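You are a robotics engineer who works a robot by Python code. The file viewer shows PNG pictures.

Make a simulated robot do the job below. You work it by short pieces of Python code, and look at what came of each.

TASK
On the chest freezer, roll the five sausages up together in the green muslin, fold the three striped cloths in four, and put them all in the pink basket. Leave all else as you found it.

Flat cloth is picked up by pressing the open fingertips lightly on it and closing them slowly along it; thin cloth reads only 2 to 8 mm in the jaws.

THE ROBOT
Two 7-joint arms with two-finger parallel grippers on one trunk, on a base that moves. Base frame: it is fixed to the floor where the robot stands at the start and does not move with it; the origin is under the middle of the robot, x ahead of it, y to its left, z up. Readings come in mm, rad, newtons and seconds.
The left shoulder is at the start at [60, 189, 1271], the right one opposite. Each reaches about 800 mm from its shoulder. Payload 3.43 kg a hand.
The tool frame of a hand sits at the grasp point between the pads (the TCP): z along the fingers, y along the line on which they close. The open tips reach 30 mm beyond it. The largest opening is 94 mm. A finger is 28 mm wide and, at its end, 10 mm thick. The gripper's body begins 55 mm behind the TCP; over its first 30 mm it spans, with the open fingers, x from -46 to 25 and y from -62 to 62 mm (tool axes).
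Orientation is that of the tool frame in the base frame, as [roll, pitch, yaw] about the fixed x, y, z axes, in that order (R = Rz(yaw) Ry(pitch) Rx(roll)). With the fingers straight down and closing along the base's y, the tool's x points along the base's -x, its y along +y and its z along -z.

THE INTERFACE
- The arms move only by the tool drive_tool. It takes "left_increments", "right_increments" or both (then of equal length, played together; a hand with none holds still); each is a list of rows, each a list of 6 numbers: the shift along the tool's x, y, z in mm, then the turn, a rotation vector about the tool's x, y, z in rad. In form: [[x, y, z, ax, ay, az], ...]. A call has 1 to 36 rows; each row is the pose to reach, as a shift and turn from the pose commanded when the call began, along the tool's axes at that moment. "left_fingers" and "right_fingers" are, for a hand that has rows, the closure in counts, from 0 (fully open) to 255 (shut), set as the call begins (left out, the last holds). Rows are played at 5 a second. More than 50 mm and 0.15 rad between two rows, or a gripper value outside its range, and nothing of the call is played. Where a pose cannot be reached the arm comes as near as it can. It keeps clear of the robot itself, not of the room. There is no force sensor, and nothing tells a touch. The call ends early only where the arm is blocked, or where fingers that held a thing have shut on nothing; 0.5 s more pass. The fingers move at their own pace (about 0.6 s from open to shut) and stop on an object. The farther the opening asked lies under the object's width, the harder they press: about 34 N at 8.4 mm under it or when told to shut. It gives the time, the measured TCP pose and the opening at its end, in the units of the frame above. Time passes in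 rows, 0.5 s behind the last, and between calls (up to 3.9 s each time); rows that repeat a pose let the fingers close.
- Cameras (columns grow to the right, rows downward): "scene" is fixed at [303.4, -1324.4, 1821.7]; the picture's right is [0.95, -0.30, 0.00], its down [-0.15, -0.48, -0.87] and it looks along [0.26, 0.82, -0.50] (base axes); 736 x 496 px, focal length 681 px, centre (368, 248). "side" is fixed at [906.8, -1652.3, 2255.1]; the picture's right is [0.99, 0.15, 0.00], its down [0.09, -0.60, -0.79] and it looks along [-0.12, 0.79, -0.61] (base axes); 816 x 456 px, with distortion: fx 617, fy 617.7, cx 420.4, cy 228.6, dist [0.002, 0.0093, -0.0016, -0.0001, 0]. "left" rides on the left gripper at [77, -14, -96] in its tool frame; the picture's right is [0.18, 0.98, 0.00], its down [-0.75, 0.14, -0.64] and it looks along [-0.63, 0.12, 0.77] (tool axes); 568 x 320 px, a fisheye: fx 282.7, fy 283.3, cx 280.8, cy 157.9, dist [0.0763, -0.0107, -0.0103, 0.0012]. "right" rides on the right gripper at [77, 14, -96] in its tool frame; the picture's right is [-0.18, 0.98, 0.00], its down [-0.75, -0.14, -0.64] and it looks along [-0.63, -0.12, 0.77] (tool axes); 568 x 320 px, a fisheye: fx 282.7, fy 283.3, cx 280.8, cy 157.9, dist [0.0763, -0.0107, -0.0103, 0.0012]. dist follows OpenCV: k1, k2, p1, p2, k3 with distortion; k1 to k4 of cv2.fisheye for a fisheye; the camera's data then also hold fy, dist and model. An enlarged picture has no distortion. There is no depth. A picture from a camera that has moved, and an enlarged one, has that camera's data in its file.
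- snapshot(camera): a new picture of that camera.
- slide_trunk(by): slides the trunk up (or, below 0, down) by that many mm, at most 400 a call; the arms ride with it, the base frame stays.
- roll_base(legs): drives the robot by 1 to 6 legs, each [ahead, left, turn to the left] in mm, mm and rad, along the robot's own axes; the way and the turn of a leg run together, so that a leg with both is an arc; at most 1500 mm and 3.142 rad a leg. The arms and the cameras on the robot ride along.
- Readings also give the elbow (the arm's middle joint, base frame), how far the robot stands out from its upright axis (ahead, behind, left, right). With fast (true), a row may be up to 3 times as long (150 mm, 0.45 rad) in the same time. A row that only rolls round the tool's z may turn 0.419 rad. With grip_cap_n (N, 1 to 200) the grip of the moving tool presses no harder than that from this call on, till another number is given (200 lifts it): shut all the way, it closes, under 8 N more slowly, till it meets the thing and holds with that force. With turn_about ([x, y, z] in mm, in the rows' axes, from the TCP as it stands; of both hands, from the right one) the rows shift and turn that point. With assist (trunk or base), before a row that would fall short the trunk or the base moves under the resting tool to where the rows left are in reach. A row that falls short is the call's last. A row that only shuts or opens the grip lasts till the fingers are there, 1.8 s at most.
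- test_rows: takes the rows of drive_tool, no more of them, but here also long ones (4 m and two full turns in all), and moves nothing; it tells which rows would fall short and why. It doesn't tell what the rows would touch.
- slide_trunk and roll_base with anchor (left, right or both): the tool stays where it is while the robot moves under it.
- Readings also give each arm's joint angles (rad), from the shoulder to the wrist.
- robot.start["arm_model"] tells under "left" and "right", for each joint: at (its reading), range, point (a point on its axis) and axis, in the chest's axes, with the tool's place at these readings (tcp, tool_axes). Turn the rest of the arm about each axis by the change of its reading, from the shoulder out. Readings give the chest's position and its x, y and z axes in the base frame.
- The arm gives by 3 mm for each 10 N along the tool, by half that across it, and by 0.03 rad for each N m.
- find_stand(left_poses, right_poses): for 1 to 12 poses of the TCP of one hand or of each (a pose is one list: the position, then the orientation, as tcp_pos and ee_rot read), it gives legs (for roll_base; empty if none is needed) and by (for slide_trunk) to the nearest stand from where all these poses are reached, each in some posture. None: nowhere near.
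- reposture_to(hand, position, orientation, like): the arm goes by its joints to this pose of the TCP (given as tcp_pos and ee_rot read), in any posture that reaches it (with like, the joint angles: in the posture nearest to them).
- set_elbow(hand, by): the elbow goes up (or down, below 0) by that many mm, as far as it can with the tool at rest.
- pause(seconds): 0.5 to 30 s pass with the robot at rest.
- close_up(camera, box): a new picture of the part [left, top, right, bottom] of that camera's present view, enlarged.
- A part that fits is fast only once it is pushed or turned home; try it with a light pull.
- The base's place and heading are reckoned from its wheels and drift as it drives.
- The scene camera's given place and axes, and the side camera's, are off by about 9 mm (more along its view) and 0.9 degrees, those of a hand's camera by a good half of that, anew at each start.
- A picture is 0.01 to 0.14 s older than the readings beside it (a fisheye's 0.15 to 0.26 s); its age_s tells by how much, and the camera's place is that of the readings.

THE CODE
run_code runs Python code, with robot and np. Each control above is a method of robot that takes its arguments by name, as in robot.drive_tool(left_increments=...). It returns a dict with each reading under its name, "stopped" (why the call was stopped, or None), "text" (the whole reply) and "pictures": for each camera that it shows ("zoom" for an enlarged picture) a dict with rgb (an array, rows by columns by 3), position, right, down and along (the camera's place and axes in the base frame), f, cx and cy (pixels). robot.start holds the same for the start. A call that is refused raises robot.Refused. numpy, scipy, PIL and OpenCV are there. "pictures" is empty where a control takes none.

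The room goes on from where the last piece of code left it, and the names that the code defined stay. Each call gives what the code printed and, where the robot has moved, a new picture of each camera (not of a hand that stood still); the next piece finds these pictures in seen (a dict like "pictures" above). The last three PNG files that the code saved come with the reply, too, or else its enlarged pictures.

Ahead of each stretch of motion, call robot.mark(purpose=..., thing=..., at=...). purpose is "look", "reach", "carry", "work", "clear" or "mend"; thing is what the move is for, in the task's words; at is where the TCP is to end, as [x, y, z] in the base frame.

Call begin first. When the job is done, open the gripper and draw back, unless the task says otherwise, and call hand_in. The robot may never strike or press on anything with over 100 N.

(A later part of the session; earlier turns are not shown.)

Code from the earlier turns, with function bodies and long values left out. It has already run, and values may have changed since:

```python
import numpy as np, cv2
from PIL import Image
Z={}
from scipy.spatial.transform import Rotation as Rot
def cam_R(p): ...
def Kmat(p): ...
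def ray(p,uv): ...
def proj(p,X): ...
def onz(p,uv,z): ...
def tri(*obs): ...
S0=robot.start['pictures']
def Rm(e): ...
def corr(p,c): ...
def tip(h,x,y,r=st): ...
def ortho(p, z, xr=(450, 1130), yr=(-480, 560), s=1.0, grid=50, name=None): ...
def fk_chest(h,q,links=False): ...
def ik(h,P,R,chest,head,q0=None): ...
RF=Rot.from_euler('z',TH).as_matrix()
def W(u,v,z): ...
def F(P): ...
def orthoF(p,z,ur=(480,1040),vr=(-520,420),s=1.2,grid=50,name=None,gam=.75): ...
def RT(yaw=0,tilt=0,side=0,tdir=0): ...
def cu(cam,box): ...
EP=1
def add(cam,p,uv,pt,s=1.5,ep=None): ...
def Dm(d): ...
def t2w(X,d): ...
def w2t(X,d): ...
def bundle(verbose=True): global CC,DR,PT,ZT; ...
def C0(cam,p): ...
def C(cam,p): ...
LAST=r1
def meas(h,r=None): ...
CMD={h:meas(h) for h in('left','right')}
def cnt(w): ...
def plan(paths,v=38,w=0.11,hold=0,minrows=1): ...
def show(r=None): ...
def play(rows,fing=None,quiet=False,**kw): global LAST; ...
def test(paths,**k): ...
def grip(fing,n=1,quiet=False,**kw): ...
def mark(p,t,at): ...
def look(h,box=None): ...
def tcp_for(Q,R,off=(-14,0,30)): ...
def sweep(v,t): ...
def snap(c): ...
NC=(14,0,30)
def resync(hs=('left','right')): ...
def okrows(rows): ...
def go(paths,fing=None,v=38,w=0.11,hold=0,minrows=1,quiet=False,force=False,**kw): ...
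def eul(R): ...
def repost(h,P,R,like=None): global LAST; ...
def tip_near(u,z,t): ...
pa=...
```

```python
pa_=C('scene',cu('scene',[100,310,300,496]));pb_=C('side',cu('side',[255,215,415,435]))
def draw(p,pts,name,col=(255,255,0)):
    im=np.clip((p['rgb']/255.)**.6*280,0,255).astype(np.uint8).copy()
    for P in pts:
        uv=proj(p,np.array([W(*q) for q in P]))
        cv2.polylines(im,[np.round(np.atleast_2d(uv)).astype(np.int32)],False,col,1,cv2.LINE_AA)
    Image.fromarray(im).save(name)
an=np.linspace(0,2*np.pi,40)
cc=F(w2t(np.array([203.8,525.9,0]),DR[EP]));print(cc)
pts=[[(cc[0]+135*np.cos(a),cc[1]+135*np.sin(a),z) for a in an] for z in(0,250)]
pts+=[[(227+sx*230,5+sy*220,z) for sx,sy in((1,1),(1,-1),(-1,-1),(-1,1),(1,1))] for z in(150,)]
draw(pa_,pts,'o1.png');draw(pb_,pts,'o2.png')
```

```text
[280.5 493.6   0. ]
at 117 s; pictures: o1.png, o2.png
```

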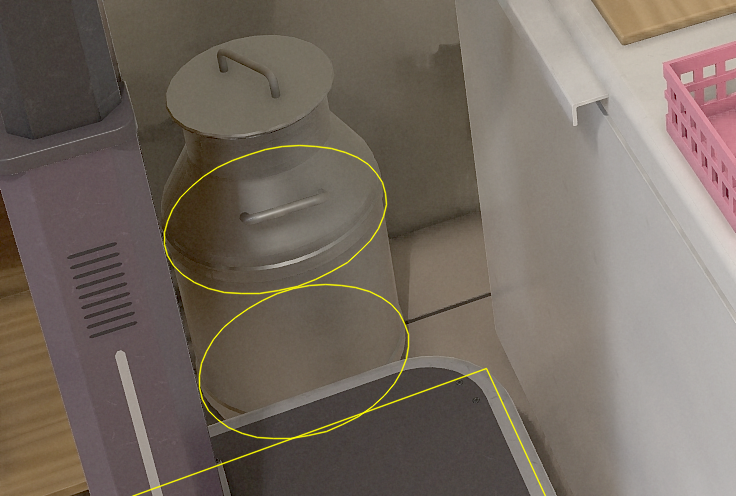

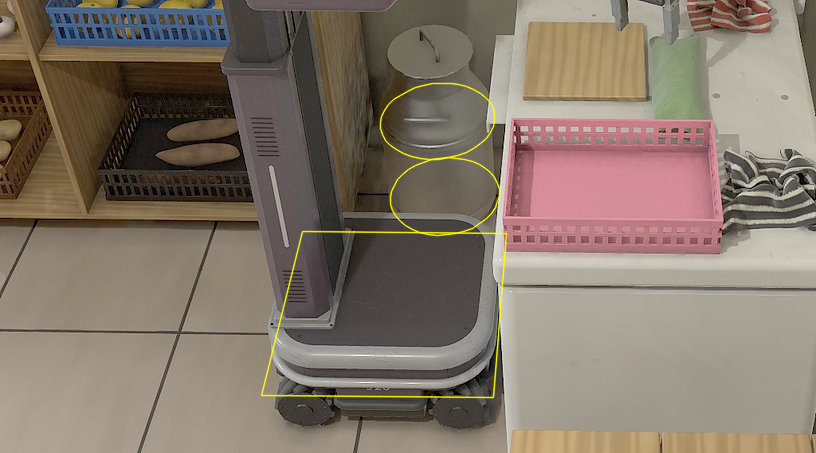

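```python
sd=C('side',S0['side']);sc=C('scene',S0['scene'])
print('shelf bottom',F(onz(pb_,(200,220),40)),F(onz(pb_,(200,220),0)),F(onz(pb_,(338,219),40)))
print('foot',F(onz(sd,(66,331),0)))
for uv in[(75,310),(122,478)]:
    o,d=ray(sc,uv);o=F(o);d=F(d)
    for v in(380,400,420): print(uv,o+d*(v-o[1])/d[1])
# chest corners
print('chest rear right',F(tri((C('scene',seen['scene']),(98,303)),(C('side',seen['side']),(260,220)))[0]))
print(LAST['stands out'])
```

```text
shelf bottom [-289.9  362.1   40. ] [-307.1  400.3    0. ] [ 40.1 369.   40. ]
foot [-1118.9   329.8     0. ]
(75, 310) [ 78.5 380.  721.1]
(75, 310) [ 78.2 400.  708.4]
(75, 310) [ 77.9 420.  695.7]
(122, 478) [ 83.6 380.   47.1]
(122, 478) [ 83.4 400.   26.5]
(122, 478) [ 83.1 420.    6. ]
chest rear right [ 128.5 -193.3 1086.5]
[570.0, 250.0, 280.0, 270.0]
at 117 s; pictures: none, as the robot has not moved
```

```python
def base(legs,**kw):
    global LAST,EP,DR
    b0=LAST['robot x, y, heading'];M0={h:meas(h) for h in CMD}
    r=robot.roll_base(legs=legs,**kw);LAST=r
    b1=r['robot x, y, heading']
    Rz=Rot.from_euler('z',b1[2]-b0[2]).as_matrix()
    for h in CMD:
        P,R=CMD[h];CMD[h]=(Rz@(P-np.array([b0[0],b0[1],0]))+np.array([b1[0],b1[1],0]),Rz@R)
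    EP+=1;DR=list(DR)+[DR[-1].copy()]
    print(b1,F([b1[0],b1[1],0]));show();return r
mark('reach','blue striped cloth',(620,330,1030))
r2=base([[0,100,0]])
Z['L2']=cu('left',[150,60,400,230]);Z['R2']=cu('right',[120,0,500,230]);Z['sd2']=cu('side',[385,125,525,245])
```

```text
[214.9, 113.3, 0.142] [228.9  81.5   0. ]
left F [ 620.3  309.6 1030. ] cmd-err [-1.4  1.7  0. ] rot [0.002, 0.002, -0.004] w 30.1 q [0.12, 0.42, 0.54, 1.86, -0.01, 0.31, -0.11]
right F [738.2  -2.4 990.7] cmd-err [-4.1 -0.5  0.7] rot [-0.0, -0.003, -0.008] w 84.5 q [-0.24, 0.73, 0.54, 1.31, -0.05, 0.47, -0.76]
t 121.9 stopped stopped in leg 1: the robot was blocked (the scanner: something stands in the base's way); the commanded pose is now the measured one chest z 1274.9
at 122 s; pictures: scene, right, left, side, 188_zoom.png, 189_zoom.png, 190_zoom.png
```

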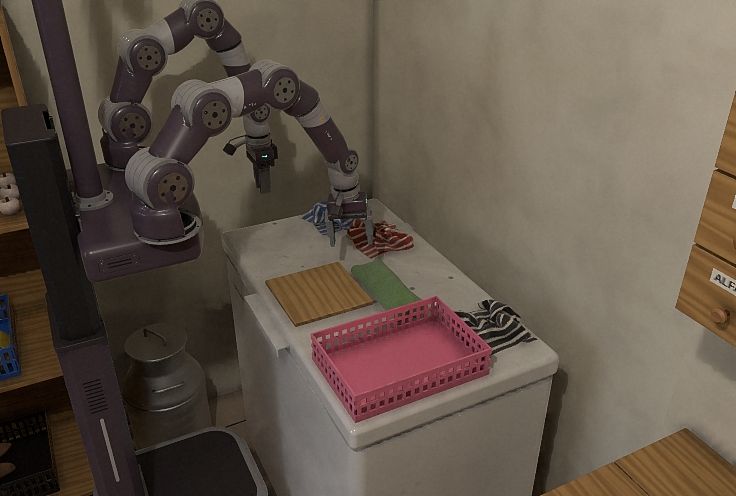

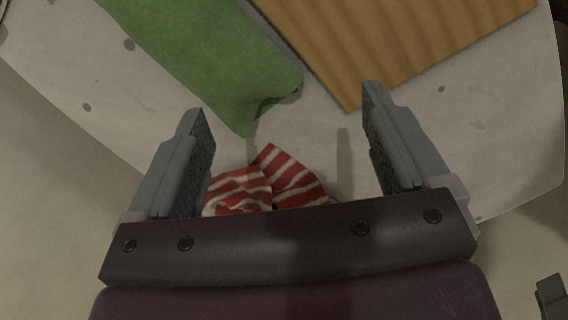

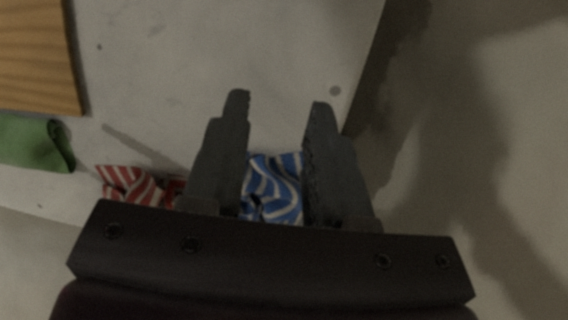

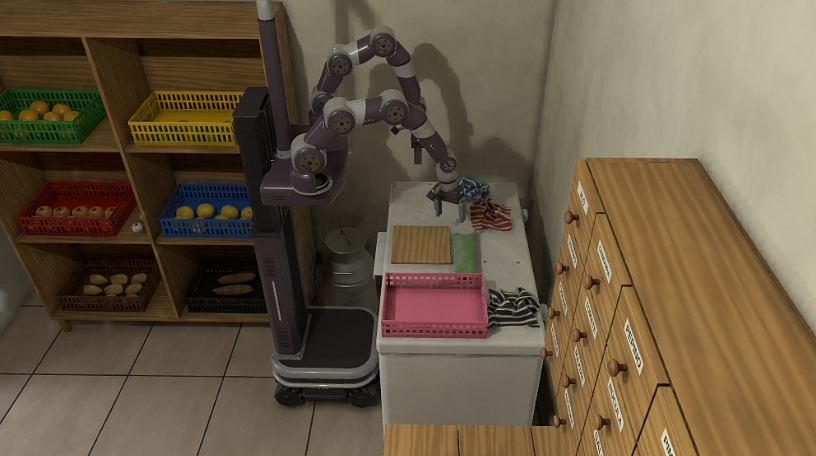

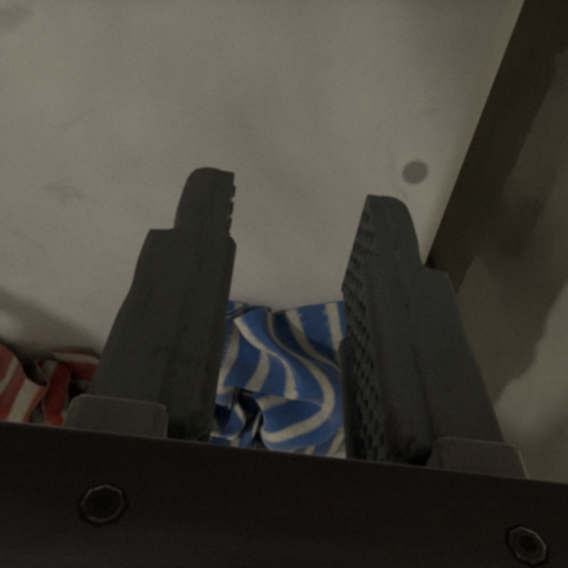

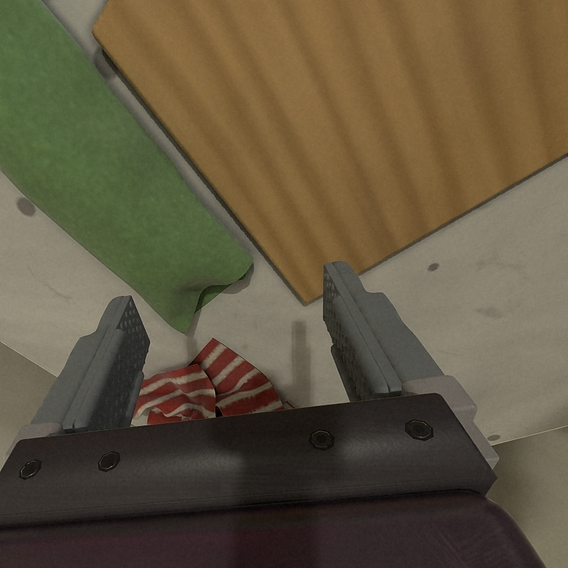

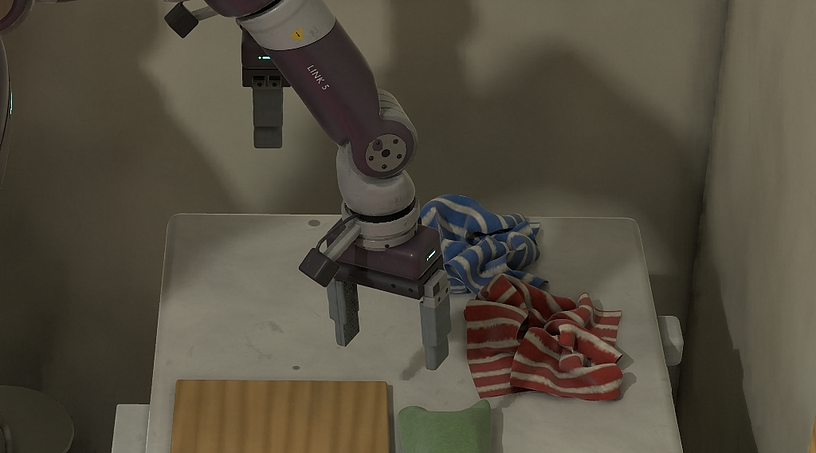

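```python
for h in CMD: CMD[h]=meas(h)
add('left',Z['L2'],(415,172),'dotB2',2)
add('right',Z['R2'],(306,303),'board_fL',3);add('right',Z['R2'],(214,338),'red_c',2)
add('side',Z['sd2'],(281.5,147),tip('left',-14,-24,r2),3);add('side',Z['sd2'],(255,147),tip('left',14,-24,r2),3)
pl=robot.snapshot(camera='left')['pictures']['left']
add('left',pl,(96,166),'red_c',1.5);add('left',pl,(85,115),'board_fL',1.5)
bundle();ZT=848.5
orthoF(C('side',cu('side',[430,165,520,225])),848,ur=(700,920),vr=(200,450),s=3.5,grid=20,name='o1.png',gam=.6);
orthoF(C('scene',cu('scene',[295,190,385,250])),848,ur=(700,920),vr=(200,450),s=3.5,grid=20,name='o2.png',gam=.6);
```

```text
scene [-0.45, 0.81, 0.48] [-6.7  0.3  0.8]
side [-0.18, -0.35, -0.21] [-0.1 -4.9  7.3]
left [0.07, -0.61, 0.21] [ 2.4 -1.1  1.2]
right [0.05, 0.32, -0.48] [-1.4  1.  -5.1]
ZT 845.6890738549089 drift [[0.0, 0.0, 0.0], [-1.9762, -1.196, 0.0026], [-0.0536, -3.0494, 0.0013]]
bask_fL [ 842.6 -246.7  914.8]
bask_fR [ 841.4 -465.4  916.6]
bask_nL [ 522.9 -249.4  918.2]
bask_nR [ 522.2 -468.4  918.5]
bask_nRb [ 522.3 -471.4  852.7]
blk_c [1010.9 -419.1  847.9]
blue_c [747.  383.3 847.2]
blue_c2 [765.5 243.2 848.6]
board_fL [740.   82.3 855.9]
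board_nL [532.7  84.  854.4]
board_nR [ 532.3 -123.8  857.7]
dotA [ 976.7 -107.7  845.7]
dotB2 [667.4 380.3 846.8]
mus_farL [922.9  37.7 847.9]
mus_farR [ 921.9 -221.4  846.7]
mus_nearL [545.5  48.  859.3]
mus_nearR [ 544.  -208.   847.8]
red_c [832.7  70.  846.6]
res scene [ 52. 233.] board_nL [-1.3  2. ]
res left [436. 321.] [ 598.3  385.9 1041.5] [-3.7  4.8]
at 122 s; pictures: o1.png, o2.png
```

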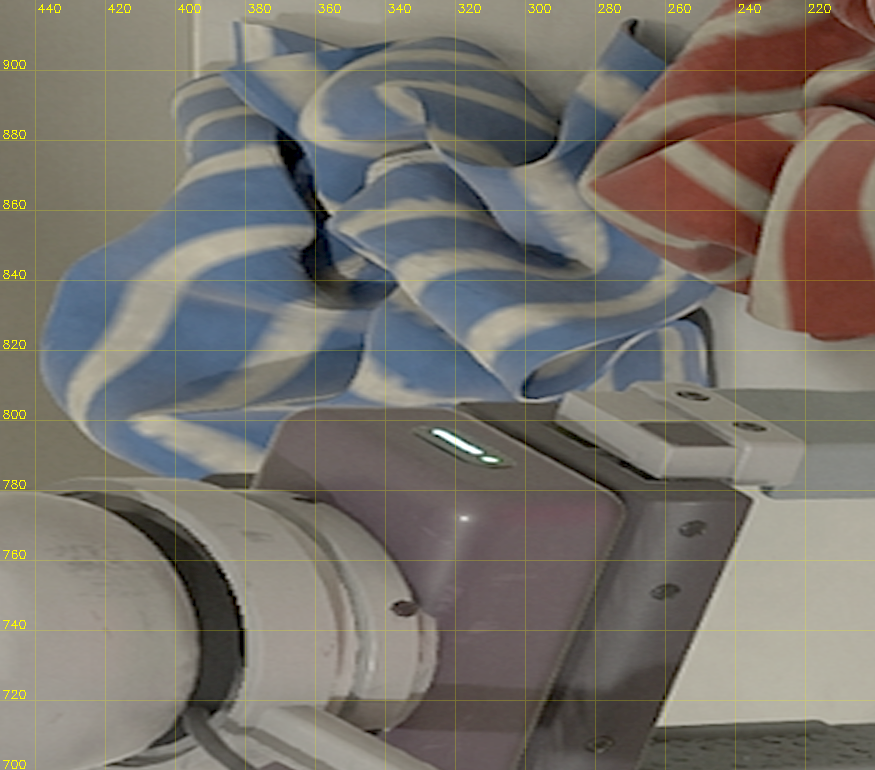

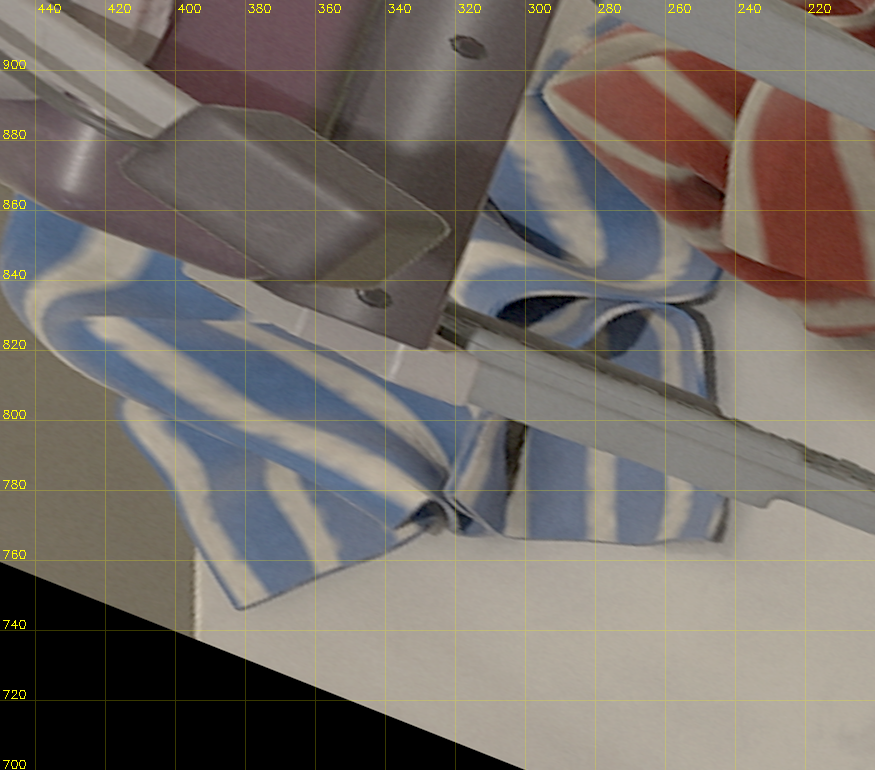

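```python
def RP(yaw,t): return RT(yaw,t,tdir=yaw)
def at(Q,R,sp=None,off=NC): 
    return (tcp_for(Q,R,off),R) if sp is None else (tcp_for(Q,R,off),R,sp)
R_=RP(0,28)
pa={'right':[((745,120,965),RT(20,18)),at((770,250,890),R_),at((778,263,858),R_,15),at((778,263,846.3),R_,6)],
    'left':[((650,370,1025),RP(4,6)),((680,400,1015),RP(10,12)),((690,405,1010),RP(12,14)),((690,405,1010),RP(12,14))]}
mark('reach','corner of the blue striped cloth',pa['right'][-1][0])
go(pa,fing={'right':28,'left':28})
pr=cu('right',[170,10,400,190]);p2=cu('scene',[285,175,385,255])
```

```text
left F [ 690.1  404.5 1010.1] cmd-err [ 0.1 -0.5  0.1] rot [0.004, 0.0, 0.001] w 26.9 q [0.33, 0.56, 0.55, 1.66, 0.21, 0.13, -0.33]
right F [776.8 264.6 881.6] cmd-err [0.5 1.6 2.2] rot [0.003, -0.003, 0.0] w 26.2 q [-0.76, 1.55, 0.31, 0.36, -0.58, 0.63, 1.19]
t 126.1 stopped None chest z 1275.3
at 126 s; pictures: scene, right, left, side, 197_zoom.png, 198_zoom.png
```

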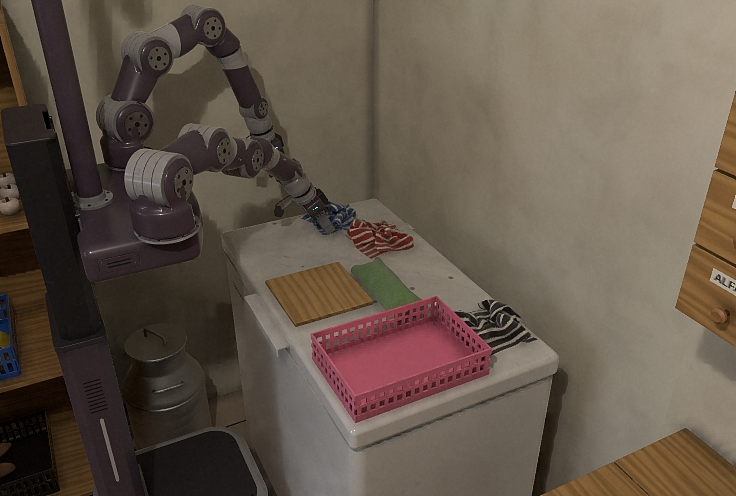

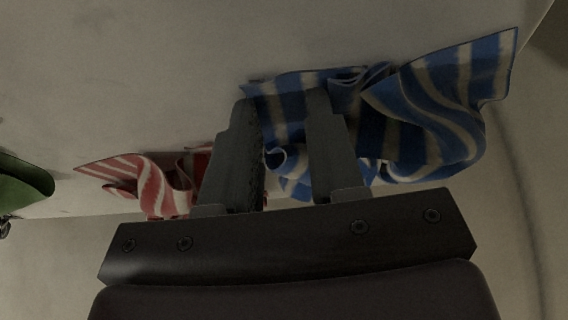

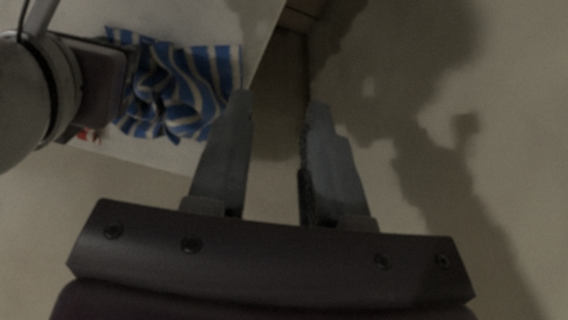

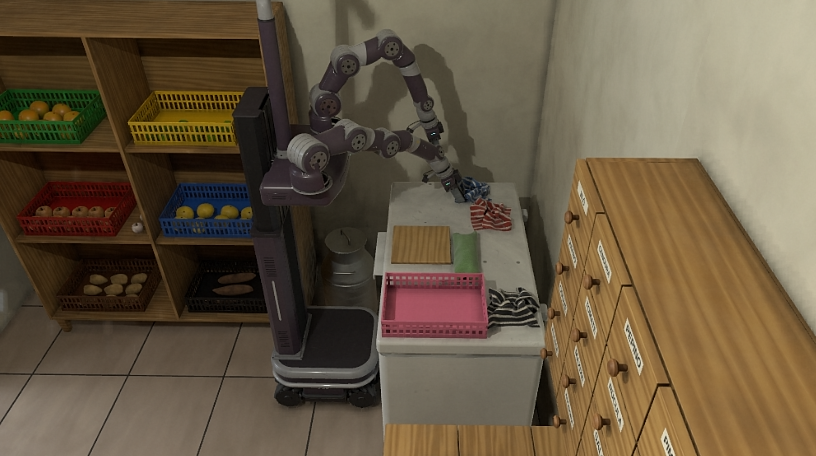

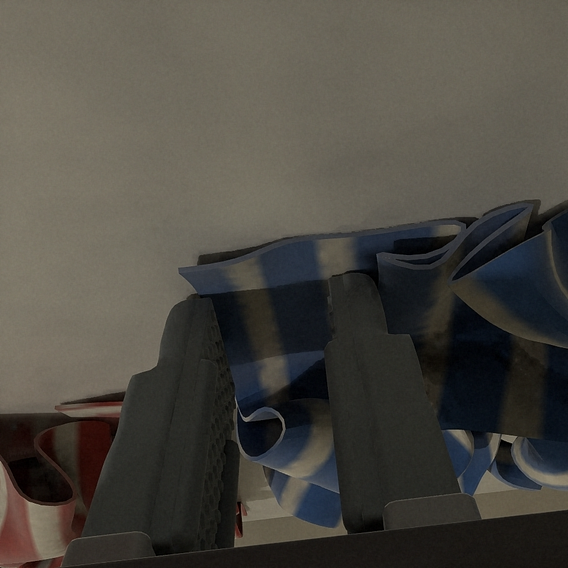

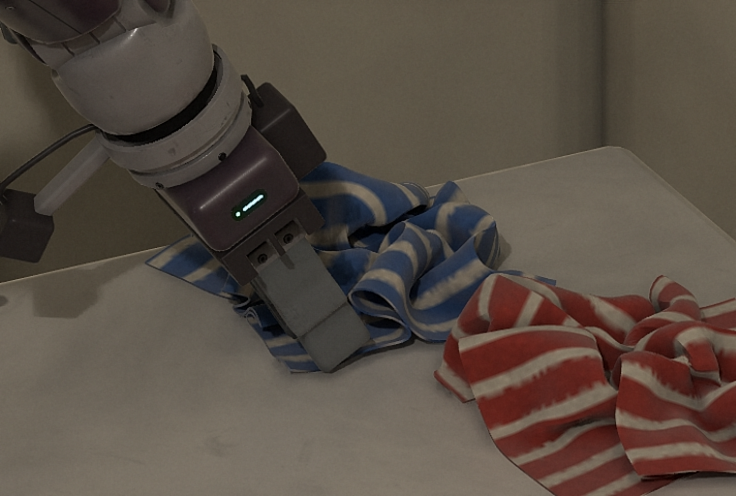

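```python
go({'right':[at((778,263,846),R_)]},fing={'right':0},grip_cap_n=14,hold=4)
pr=cu('right',[170,10,400,190])
```

```text
left F [ 690.   404.5 1010.1] cmd-err [-0.  -0.5  0.1] rot [0.004, 0.0, 0.001] w 26.9 q [0.33, 0.56, 0.55, 1.66, 0.21, 0.13, -0.32]
right F [777.1 264.7 881.5] cmd-err [0.8 1.7 2.4] rot [-0.001, -0.0, -0.0] w 2.2 q [-0.76, 1.57, 0.29, 0.36, -0.57, 0.64, 1.18]
t 128.7 stopped None chest z 1275.3
at 129 s; pictures: scene, right, side, 202_zoom.png
```

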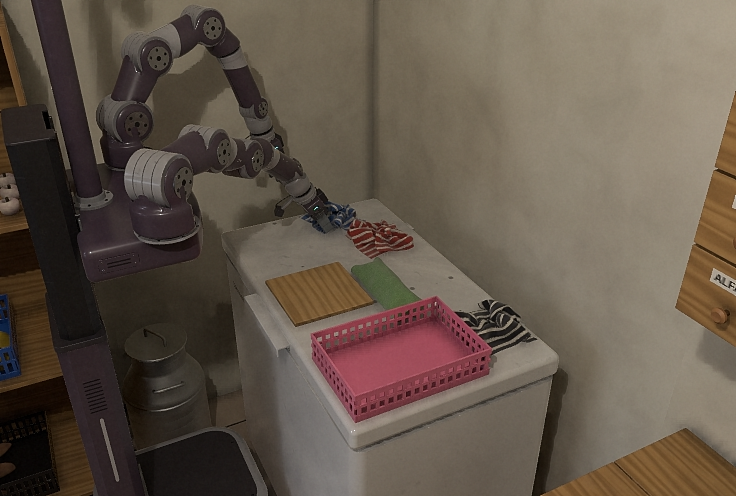

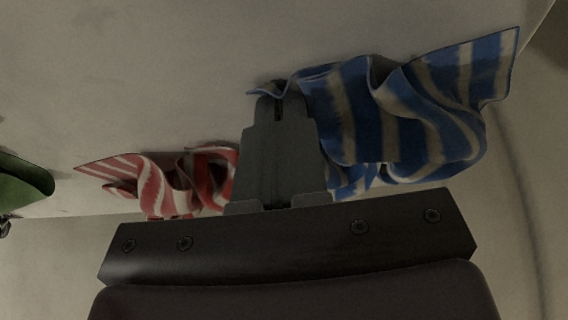

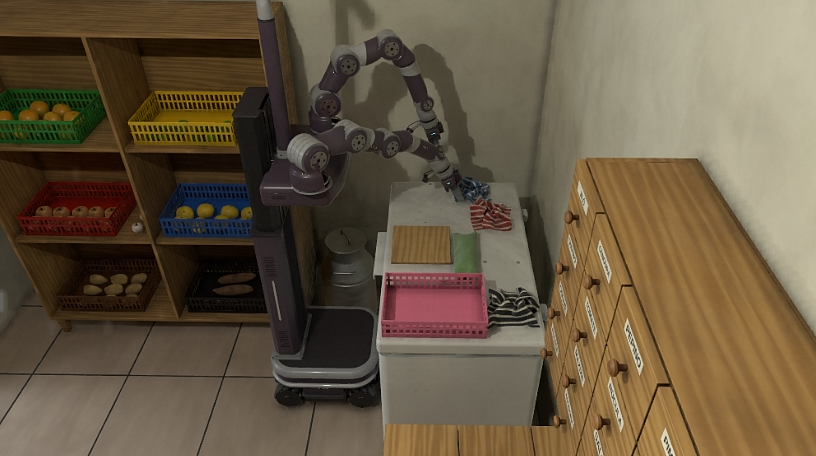

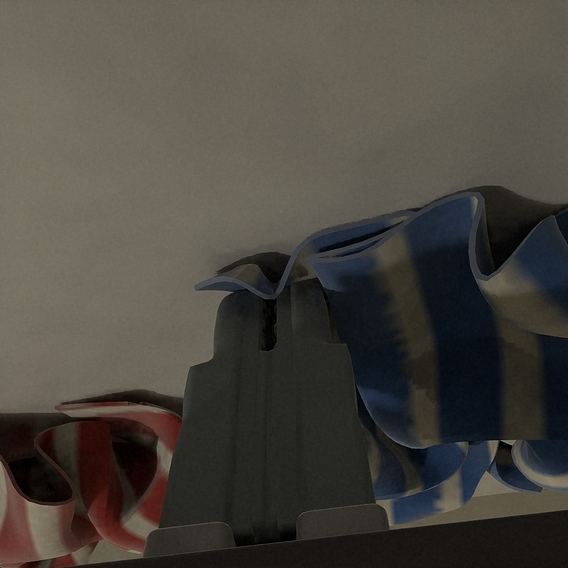

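```python
mark('work','blue striped cloth',at((755,185,868),R_)[0])
RL=RP(10,20)
go({'right':[at((772,245,862),R_,14),at((755,185,868),R_,20)],'left':[((700,395,990),RP(12,16)),at((745,362,905),RL,30)]},grip_cap_n=25)
pl=cu('left',[170,0,400,190])
orthoF(C('left',pl),849,ur=(710,830),vr=(290,420),s=5,grid=10,name='o1.png',gam=.6);
p2=cu('scene',[285,175,385,255]);Image.fromarray(p2['rgb']).save('o2.png')
```

```text
left F [747.  361.8 938.5] cmd-err [-0.8 -0.7  0.5] rot [-0.001, -0.0, 0.001] w 26.9 q [0.2, 0.71, 0.8, 1.26, 0.41, 0.02, -0.43]
right F [753.  186.2 901.7] cmd-err [-0.3  1.2  0.6] rot [0.001, -0.001, 0.001] w 2.2 q [-0.67, 1.01, 0.89, 0.56, -0.85, 0.4, 1.42]
t 130.6 stopped None chest z 1275.2
at 131 s; pictures: scene, right, left, side, o1.png, o2.png
```

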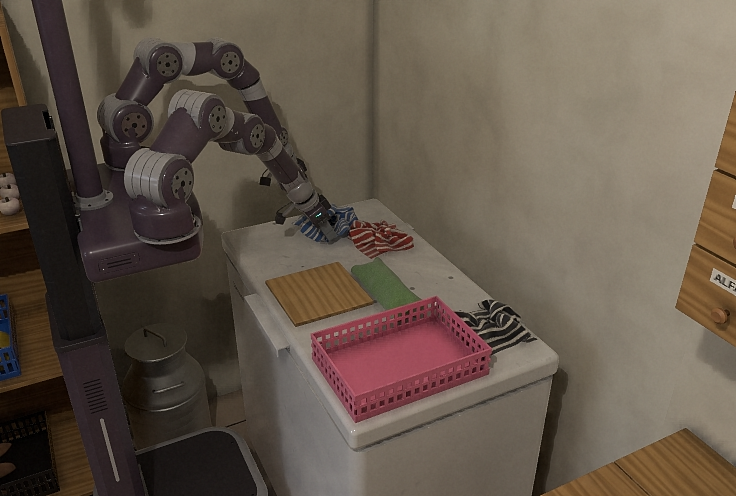

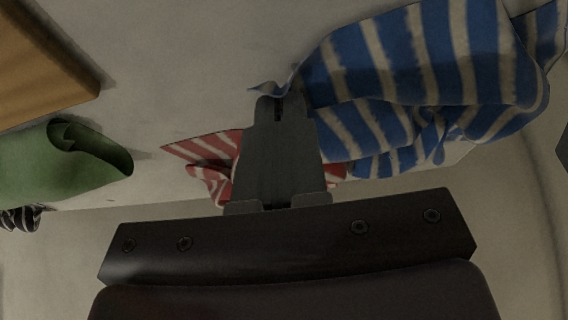

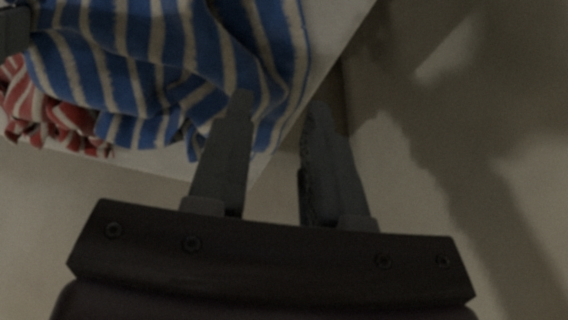

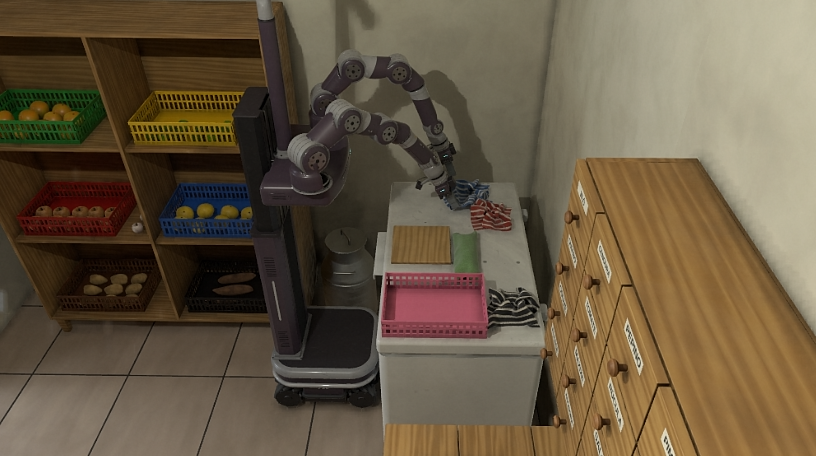

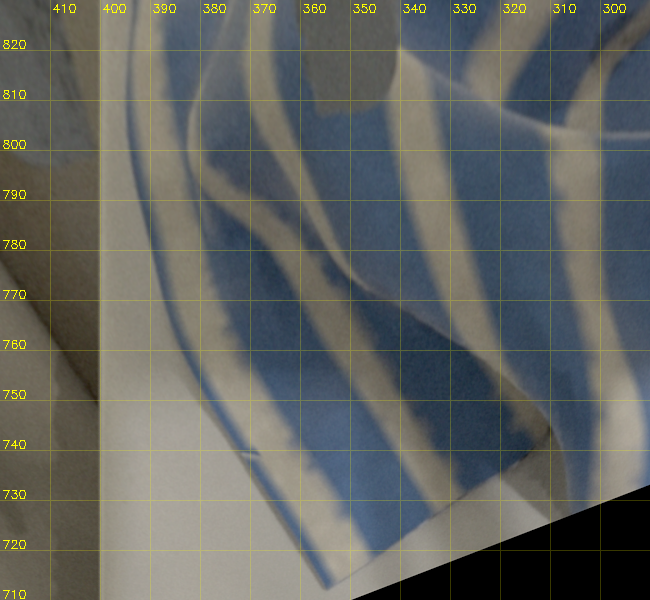

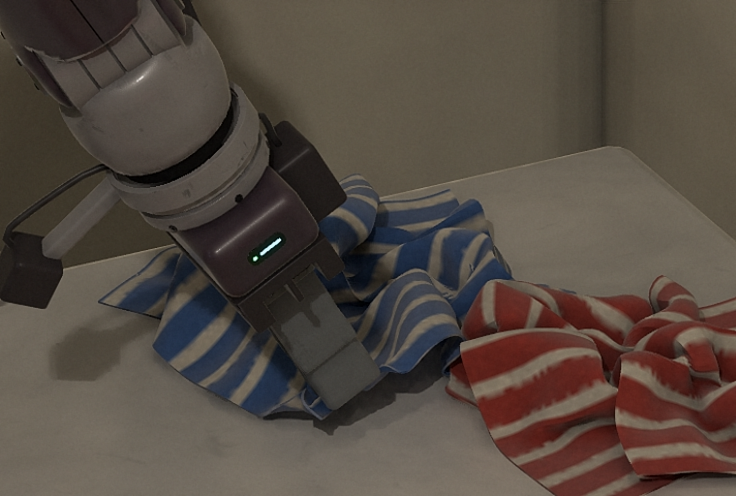

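```python
RL=RP(33,24)
pa={'left':[at((733,347,875),RL,25),at((733,345.5,856),RL,12),at((733,345.5,846.3),RL,6)]}
mark('reach','corner of the blue striped cloth',pa['left'][-1][0])
go(pa)
pl=cu('left',[170,10,400,190])
```

```text
left F [733.5 345.1 880.9] cmd-err [ 0.  -0.7  1.5] rot [-0.0, 0.001, -0.001] w 27.2 q [0.08, 1.01, 0.53, 1.43, 0.77, -0.28, -0.29]
right F [753.1 185.6 901.6] cmd-err [-0.2  0.6  0.5] rot [0.001, -0.001, 0.001] w 2.2 q [-0.67, 1.01, 0.89, 0.56, -0.85, 0.4, 1.42]
t 132.8 stopped None chest z 1275.3
at 133 s; pictures: scene, left, side, 211_zoom.png
```

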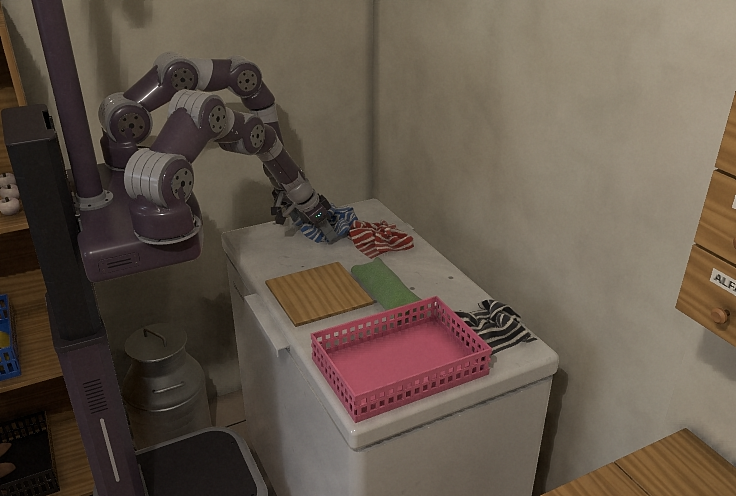

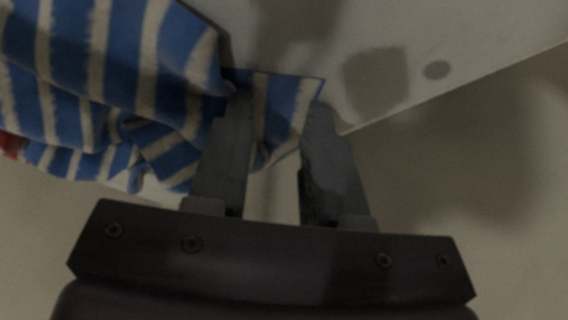

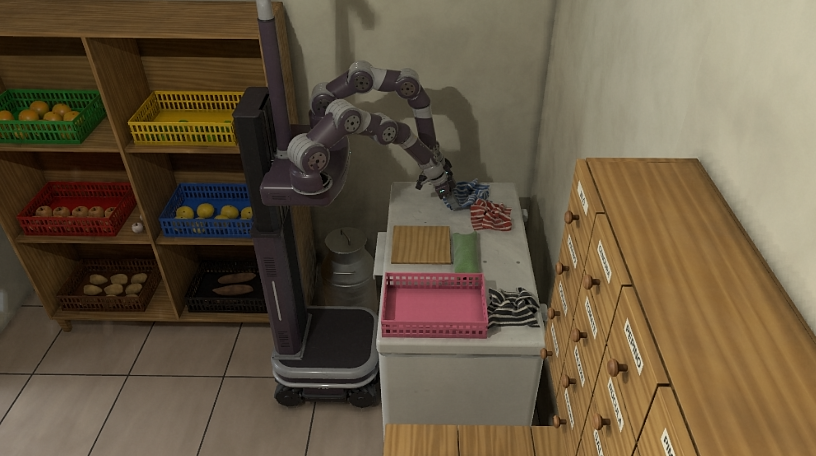

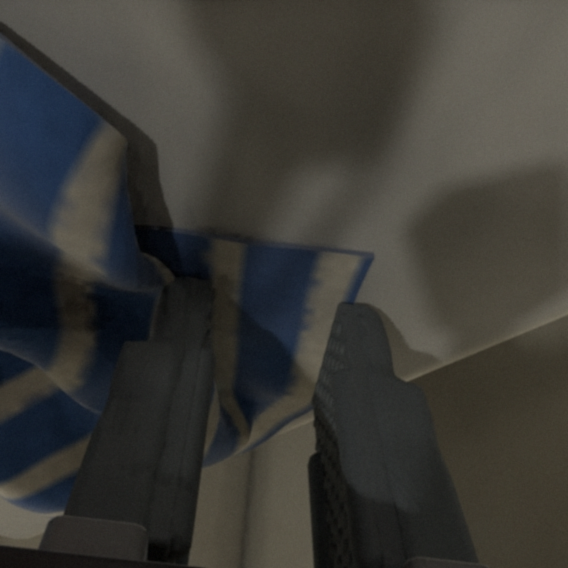

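```python
go({'left':[at((733,345.5,845.5),RL)]},fing={'left':0},grip_cap_n=14,hold=4,quiet=True)
print(LAST['left_width']);assert LAST['left_width']>1.2
Rh=RP(0,25)
mark('work','blue striped cloth',at((690,330,1190),Rh)[0])
go({'left':[at((730,343,900),RP(25,24),20),at((710,335,1040),RP(5,25)),at((690,330,1190),Rh)],
    'right':[at((745,175,910),RP(0,27),20),at((712,155,1040),Rh),at((690,145,1190),Rh)]},grip_cap_n=30)
p1=cu('scene',[240,70,420,270]);p2=cu('side',[385,70,525,240])
```

```text
0.0
Traceback (most recent call last):
  File "code56", line 3, in <module>
    print(LAST['left_width']);assert LAST['left_width']>1.2
                                     ^^^^^^^^^^^^^^^^^^^^^^
AssertionError
at 139 s; pictures: scene, left, side
```

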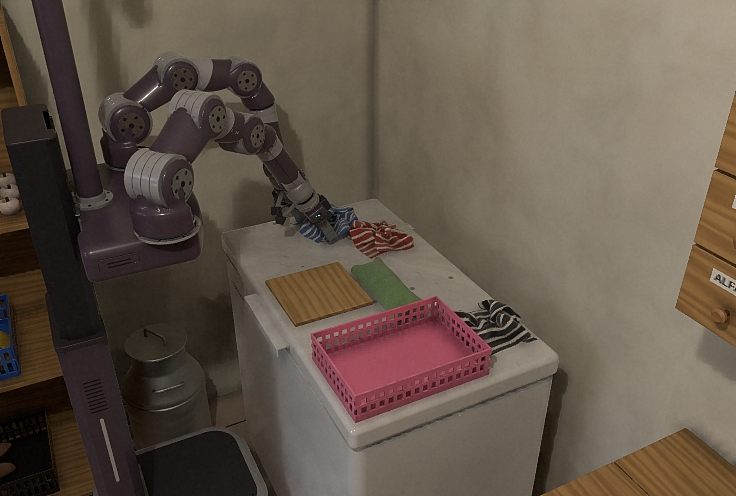

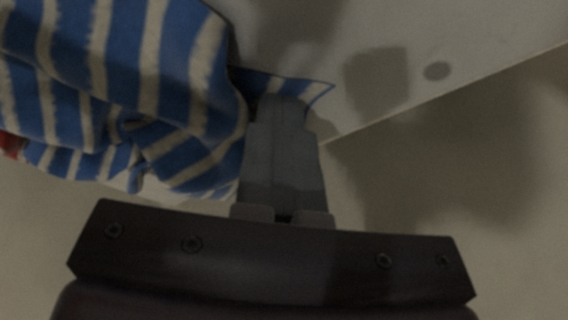

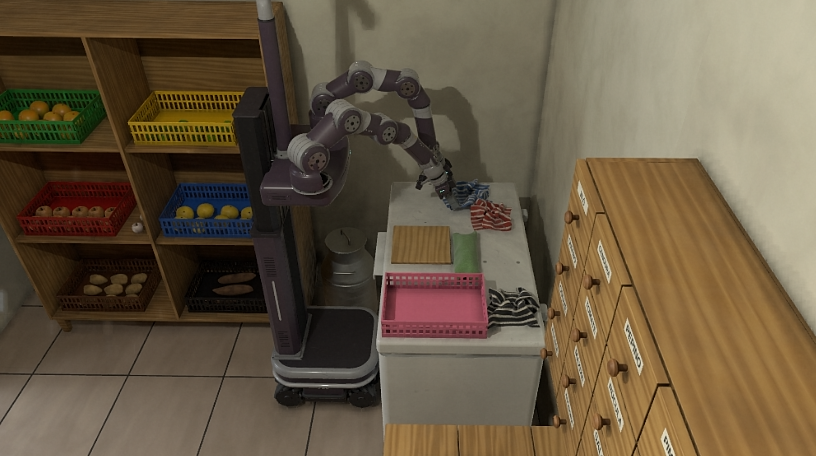

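```python
show()
pl=cu('left',[190,20,380,170])
orthoF(C('left',pl),849,ur=(690,790),vr=(290,400),s=6,grid=10,name='o1.png',gam=.55);
Image.fromarray(np.clip((pl['rgb']/255.)**.55*290,0,255).astype(np.uint8)).save('o2.png')
```

```text
left F [733.6 345.2 880.6] cmd-err [ 0.1 -0.6  2. ] rot [-0.002, -0.0, -0.002] w 0.0 q [0.08, 1.01, 0.54, 1.43, 0.77, -0.28, -0.28]
right F [753.2 185.5 901.5] cmd-err [-0.1  0.5  0.4] rot [0.001, -0.001, 0.001] w 2.2 q [-0.67, 1.01, 0.89, 0.56, -0.85, 0.4, 1.42]
t 139.0 stopped None chest z 1274.9
at 139 s; pictures: o1.png, o2.png
```

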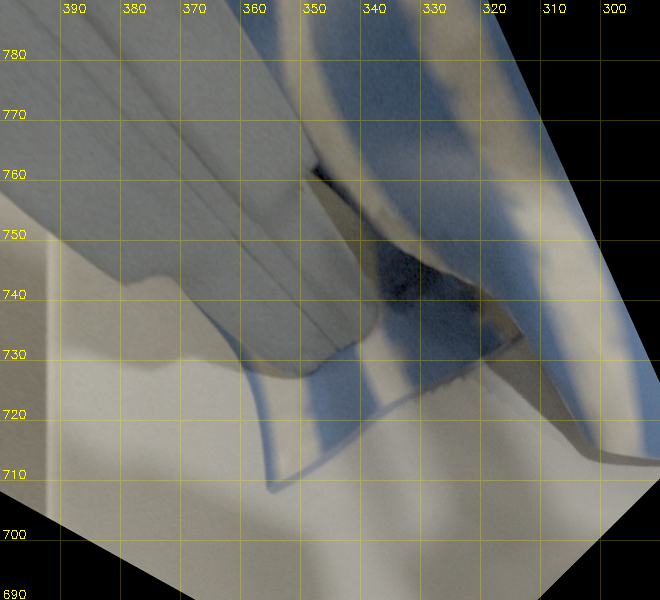

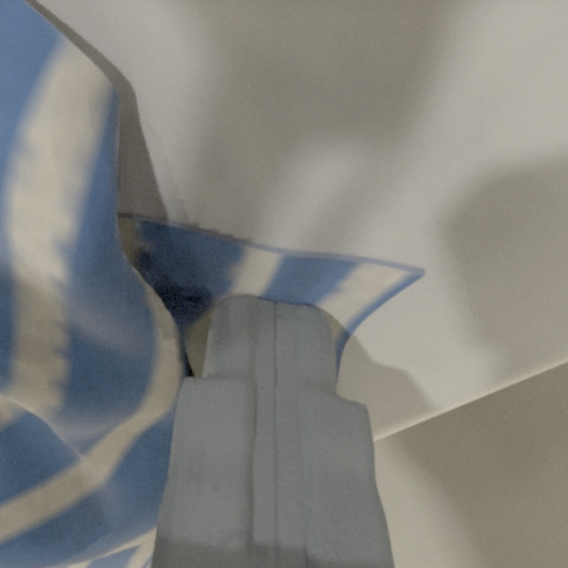

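```python
mark('mend','blue striped cloth',at((748,150,866),R_)[0])
go({'right':[at((748,150,866),R_,12)]},grip_cap_n=30)
pl=cu('left',[120,0,380,170])
orthoF(C('left',pl),849,ur=(680,800),vr=(240,400),s=5,grid=10,name='o1.png',gam=.55);
p2=cu('scene',[285,175,385,255]);Image.fromarray(p2['rgb']).save('o2.png')
```

```text
left F [733.5 345.2 880.6] cmd-err [ 0.  -0.6  2. ] rot [-0.002, -0.0, -0.002] w 0.0 q [0.08, 1.01, 0.54, 1.43, 0.77, -0.28, -0.28]
right F [746.  150.5 899.6] cmd-err [-0.3  0.5  0.5] rot [0.001, -0.001, 0.001] w 1.9 q [-0.62, 0.89, 1.07, 0.57, -0.96, 0.34, 1.49]
t 140.3 stopped None chest z 1274.9
at 141 s; pictures: scene, right, side, o1.png, o2.png
```

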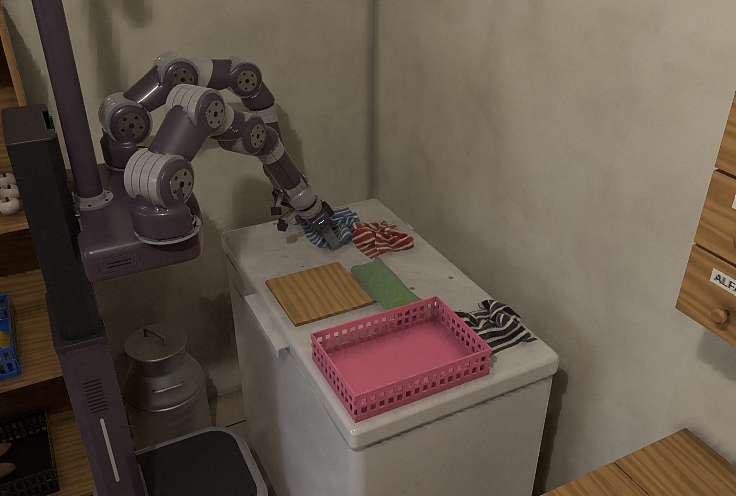

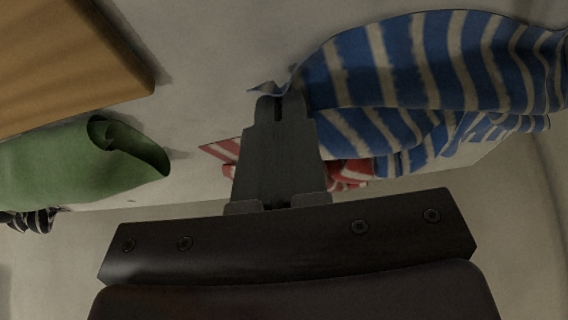

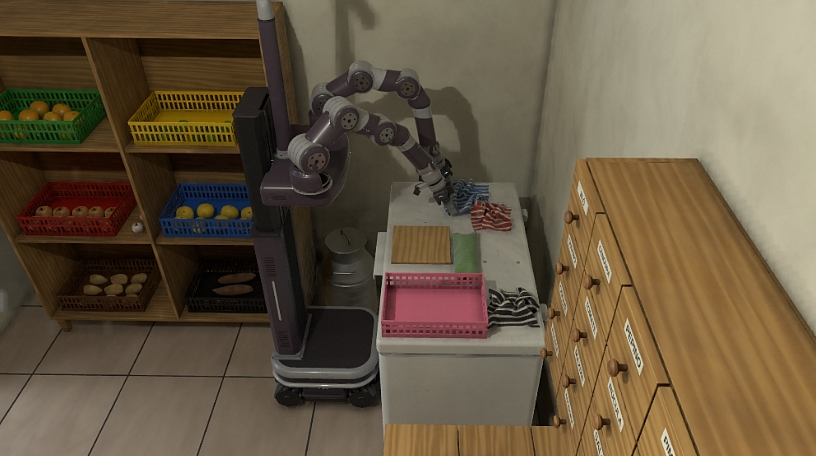

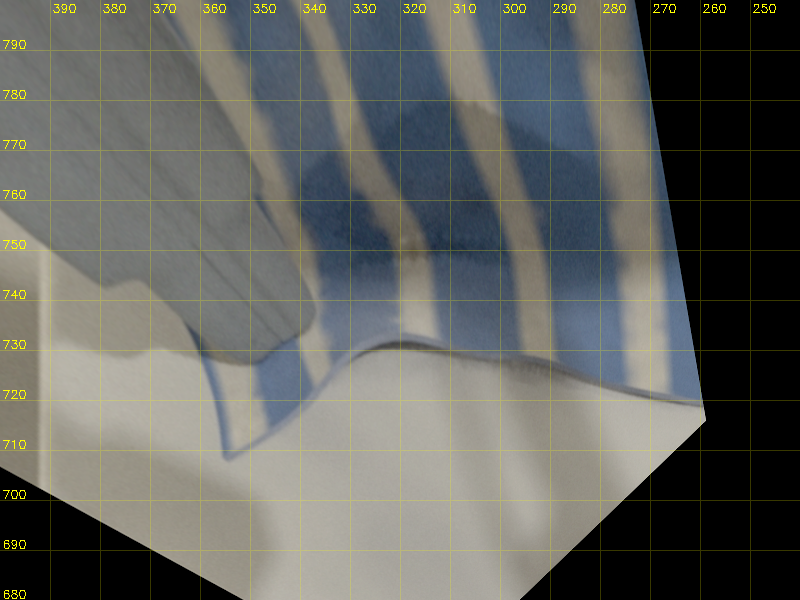

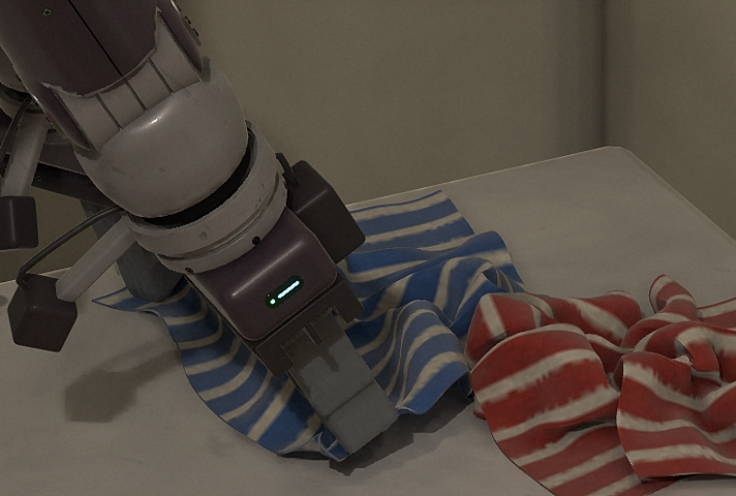

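```python
RL=RP(20,24)
go({'left':[at((735,344,855),RP(30,24),8)]},quiet=True)
go({'left':[at((742,339,855),RL,6),at((743,338.5,844.3),RL,5)]},fing={'left':37},quiet=True);show()
pl0=cu('left',[170,10,400,190])
go({'left':[at((743,338.5,844.3),RL)]},fing={'left':0},grip_cap_n=14,hold=4,quiet=True);show()
pl=cu('left',[170,10,400,190])
```

```text
left F [743.6 338.2 880.3] cmd-err [ 0.1 -0.5  2.9] rot [0.002, -0.001, -0.003] w 37.1 q [0.1, 0.97, 0.63, 1.34, 0.46, -0.23, -0.22]
right F [745.5 150.5 899.8] cmd-err [-0.8  0.5  0.7] rot [-0.001, -0.001, -0.0] w 1.9 q [-0.62, 0.89, 1.06, 0.57, -0.96, 0.34, 1.49]
t 142.8 stopped None chest z 1275.1
left F [743.8 338.3 880.7] cmd-err [ 0.2 -0.4  3.3] rot [-0.001, -0.006, -0.001] w 2.6 q [0.1, 0.96, 0.64, 1.34, 0.44, -0.23, -0.2]
right F [745.8 150.5 899.6] cmd-err [-0.5  0.5  0.5] rot [-0.0, -0.001, 0.0] w 1.9 q [-0.62, 0.9, 1.06, 0.57, -0.95, 0.34, 1.49]
t 146.0 stopped None chest z 1275.0
at 146 s; pictures: scene, left, side, 226_zoom.png, 229_zoom.png
```

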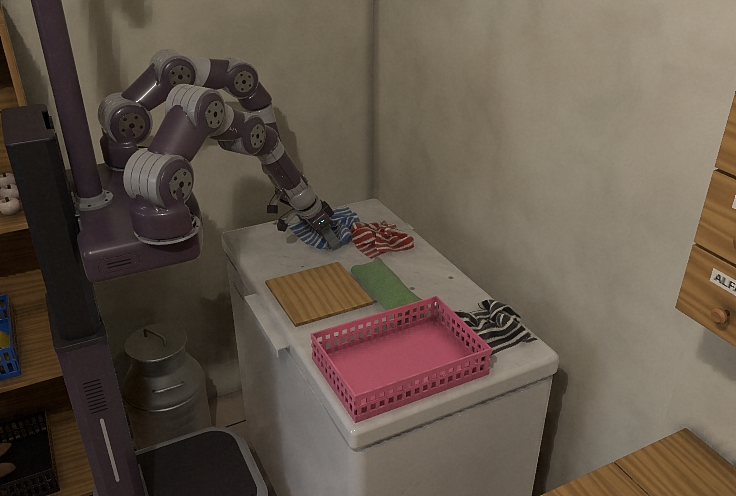

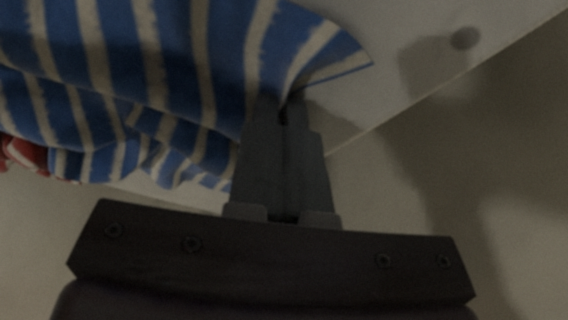

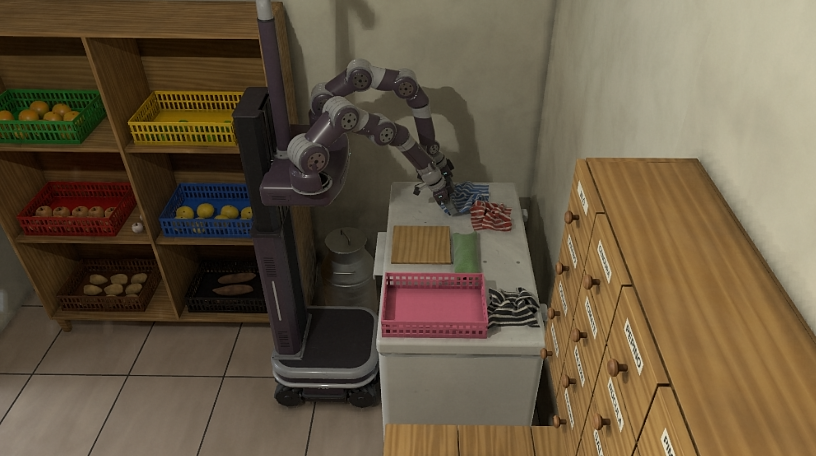

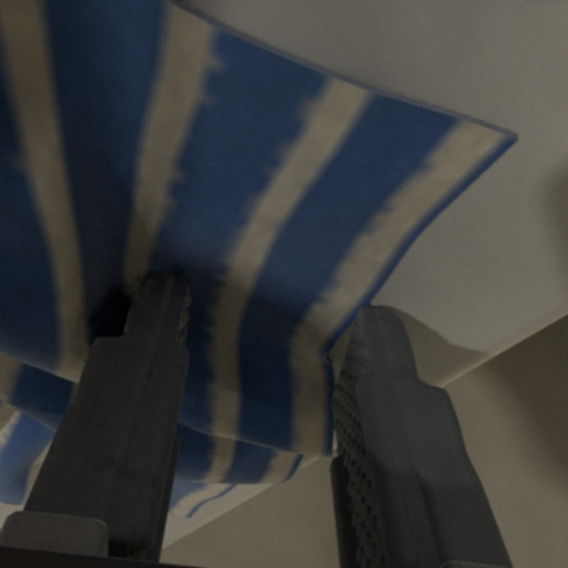

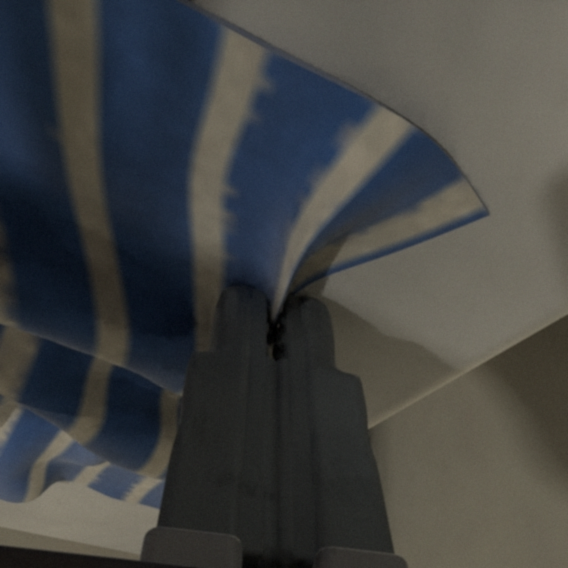

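```python
Rh=RP(0,25)
mark('work','blue striped cloth',at((690,330,1165),Rh)[0])
go({'left':[at((738,338,895),RP(15,24),20),at((710,335,1020),RP(3,25)),at((690,333,1165),Rh)],
    'right':[at((740,148,915),RP(0,27),20),at((712,143,1045),Rh),at((690,141,1190),Rh)]},grip_cap_n=30)
p1=cu('scene',[230,70,410,270]);p2=cu('side',[385,70,525,240])
```

```text
left F [ 688.8  331.6 1198.2] cmd-err [-1.2 -1.4  0.1] rot [-0.003, 0.0, 0.004] w 2.6 q [0.19, 0.4, -0.24, 2.31, -2.82, -0.26, 2.66]
right F [ 689.2  140.8 1223.9] cmd-err [-0.8 -0.2  0.8] rot [0.0, 0.0, 0.004] w 1.9 q [-0.67, 0.06, 0.75, 1.3, -0.4, 0.72, 0.93]
t 150.2 stopped None chest z 1275.5
at 150 s; pictures: scene, right, left, side, 233_zoom.png, 234_zoom.png
```

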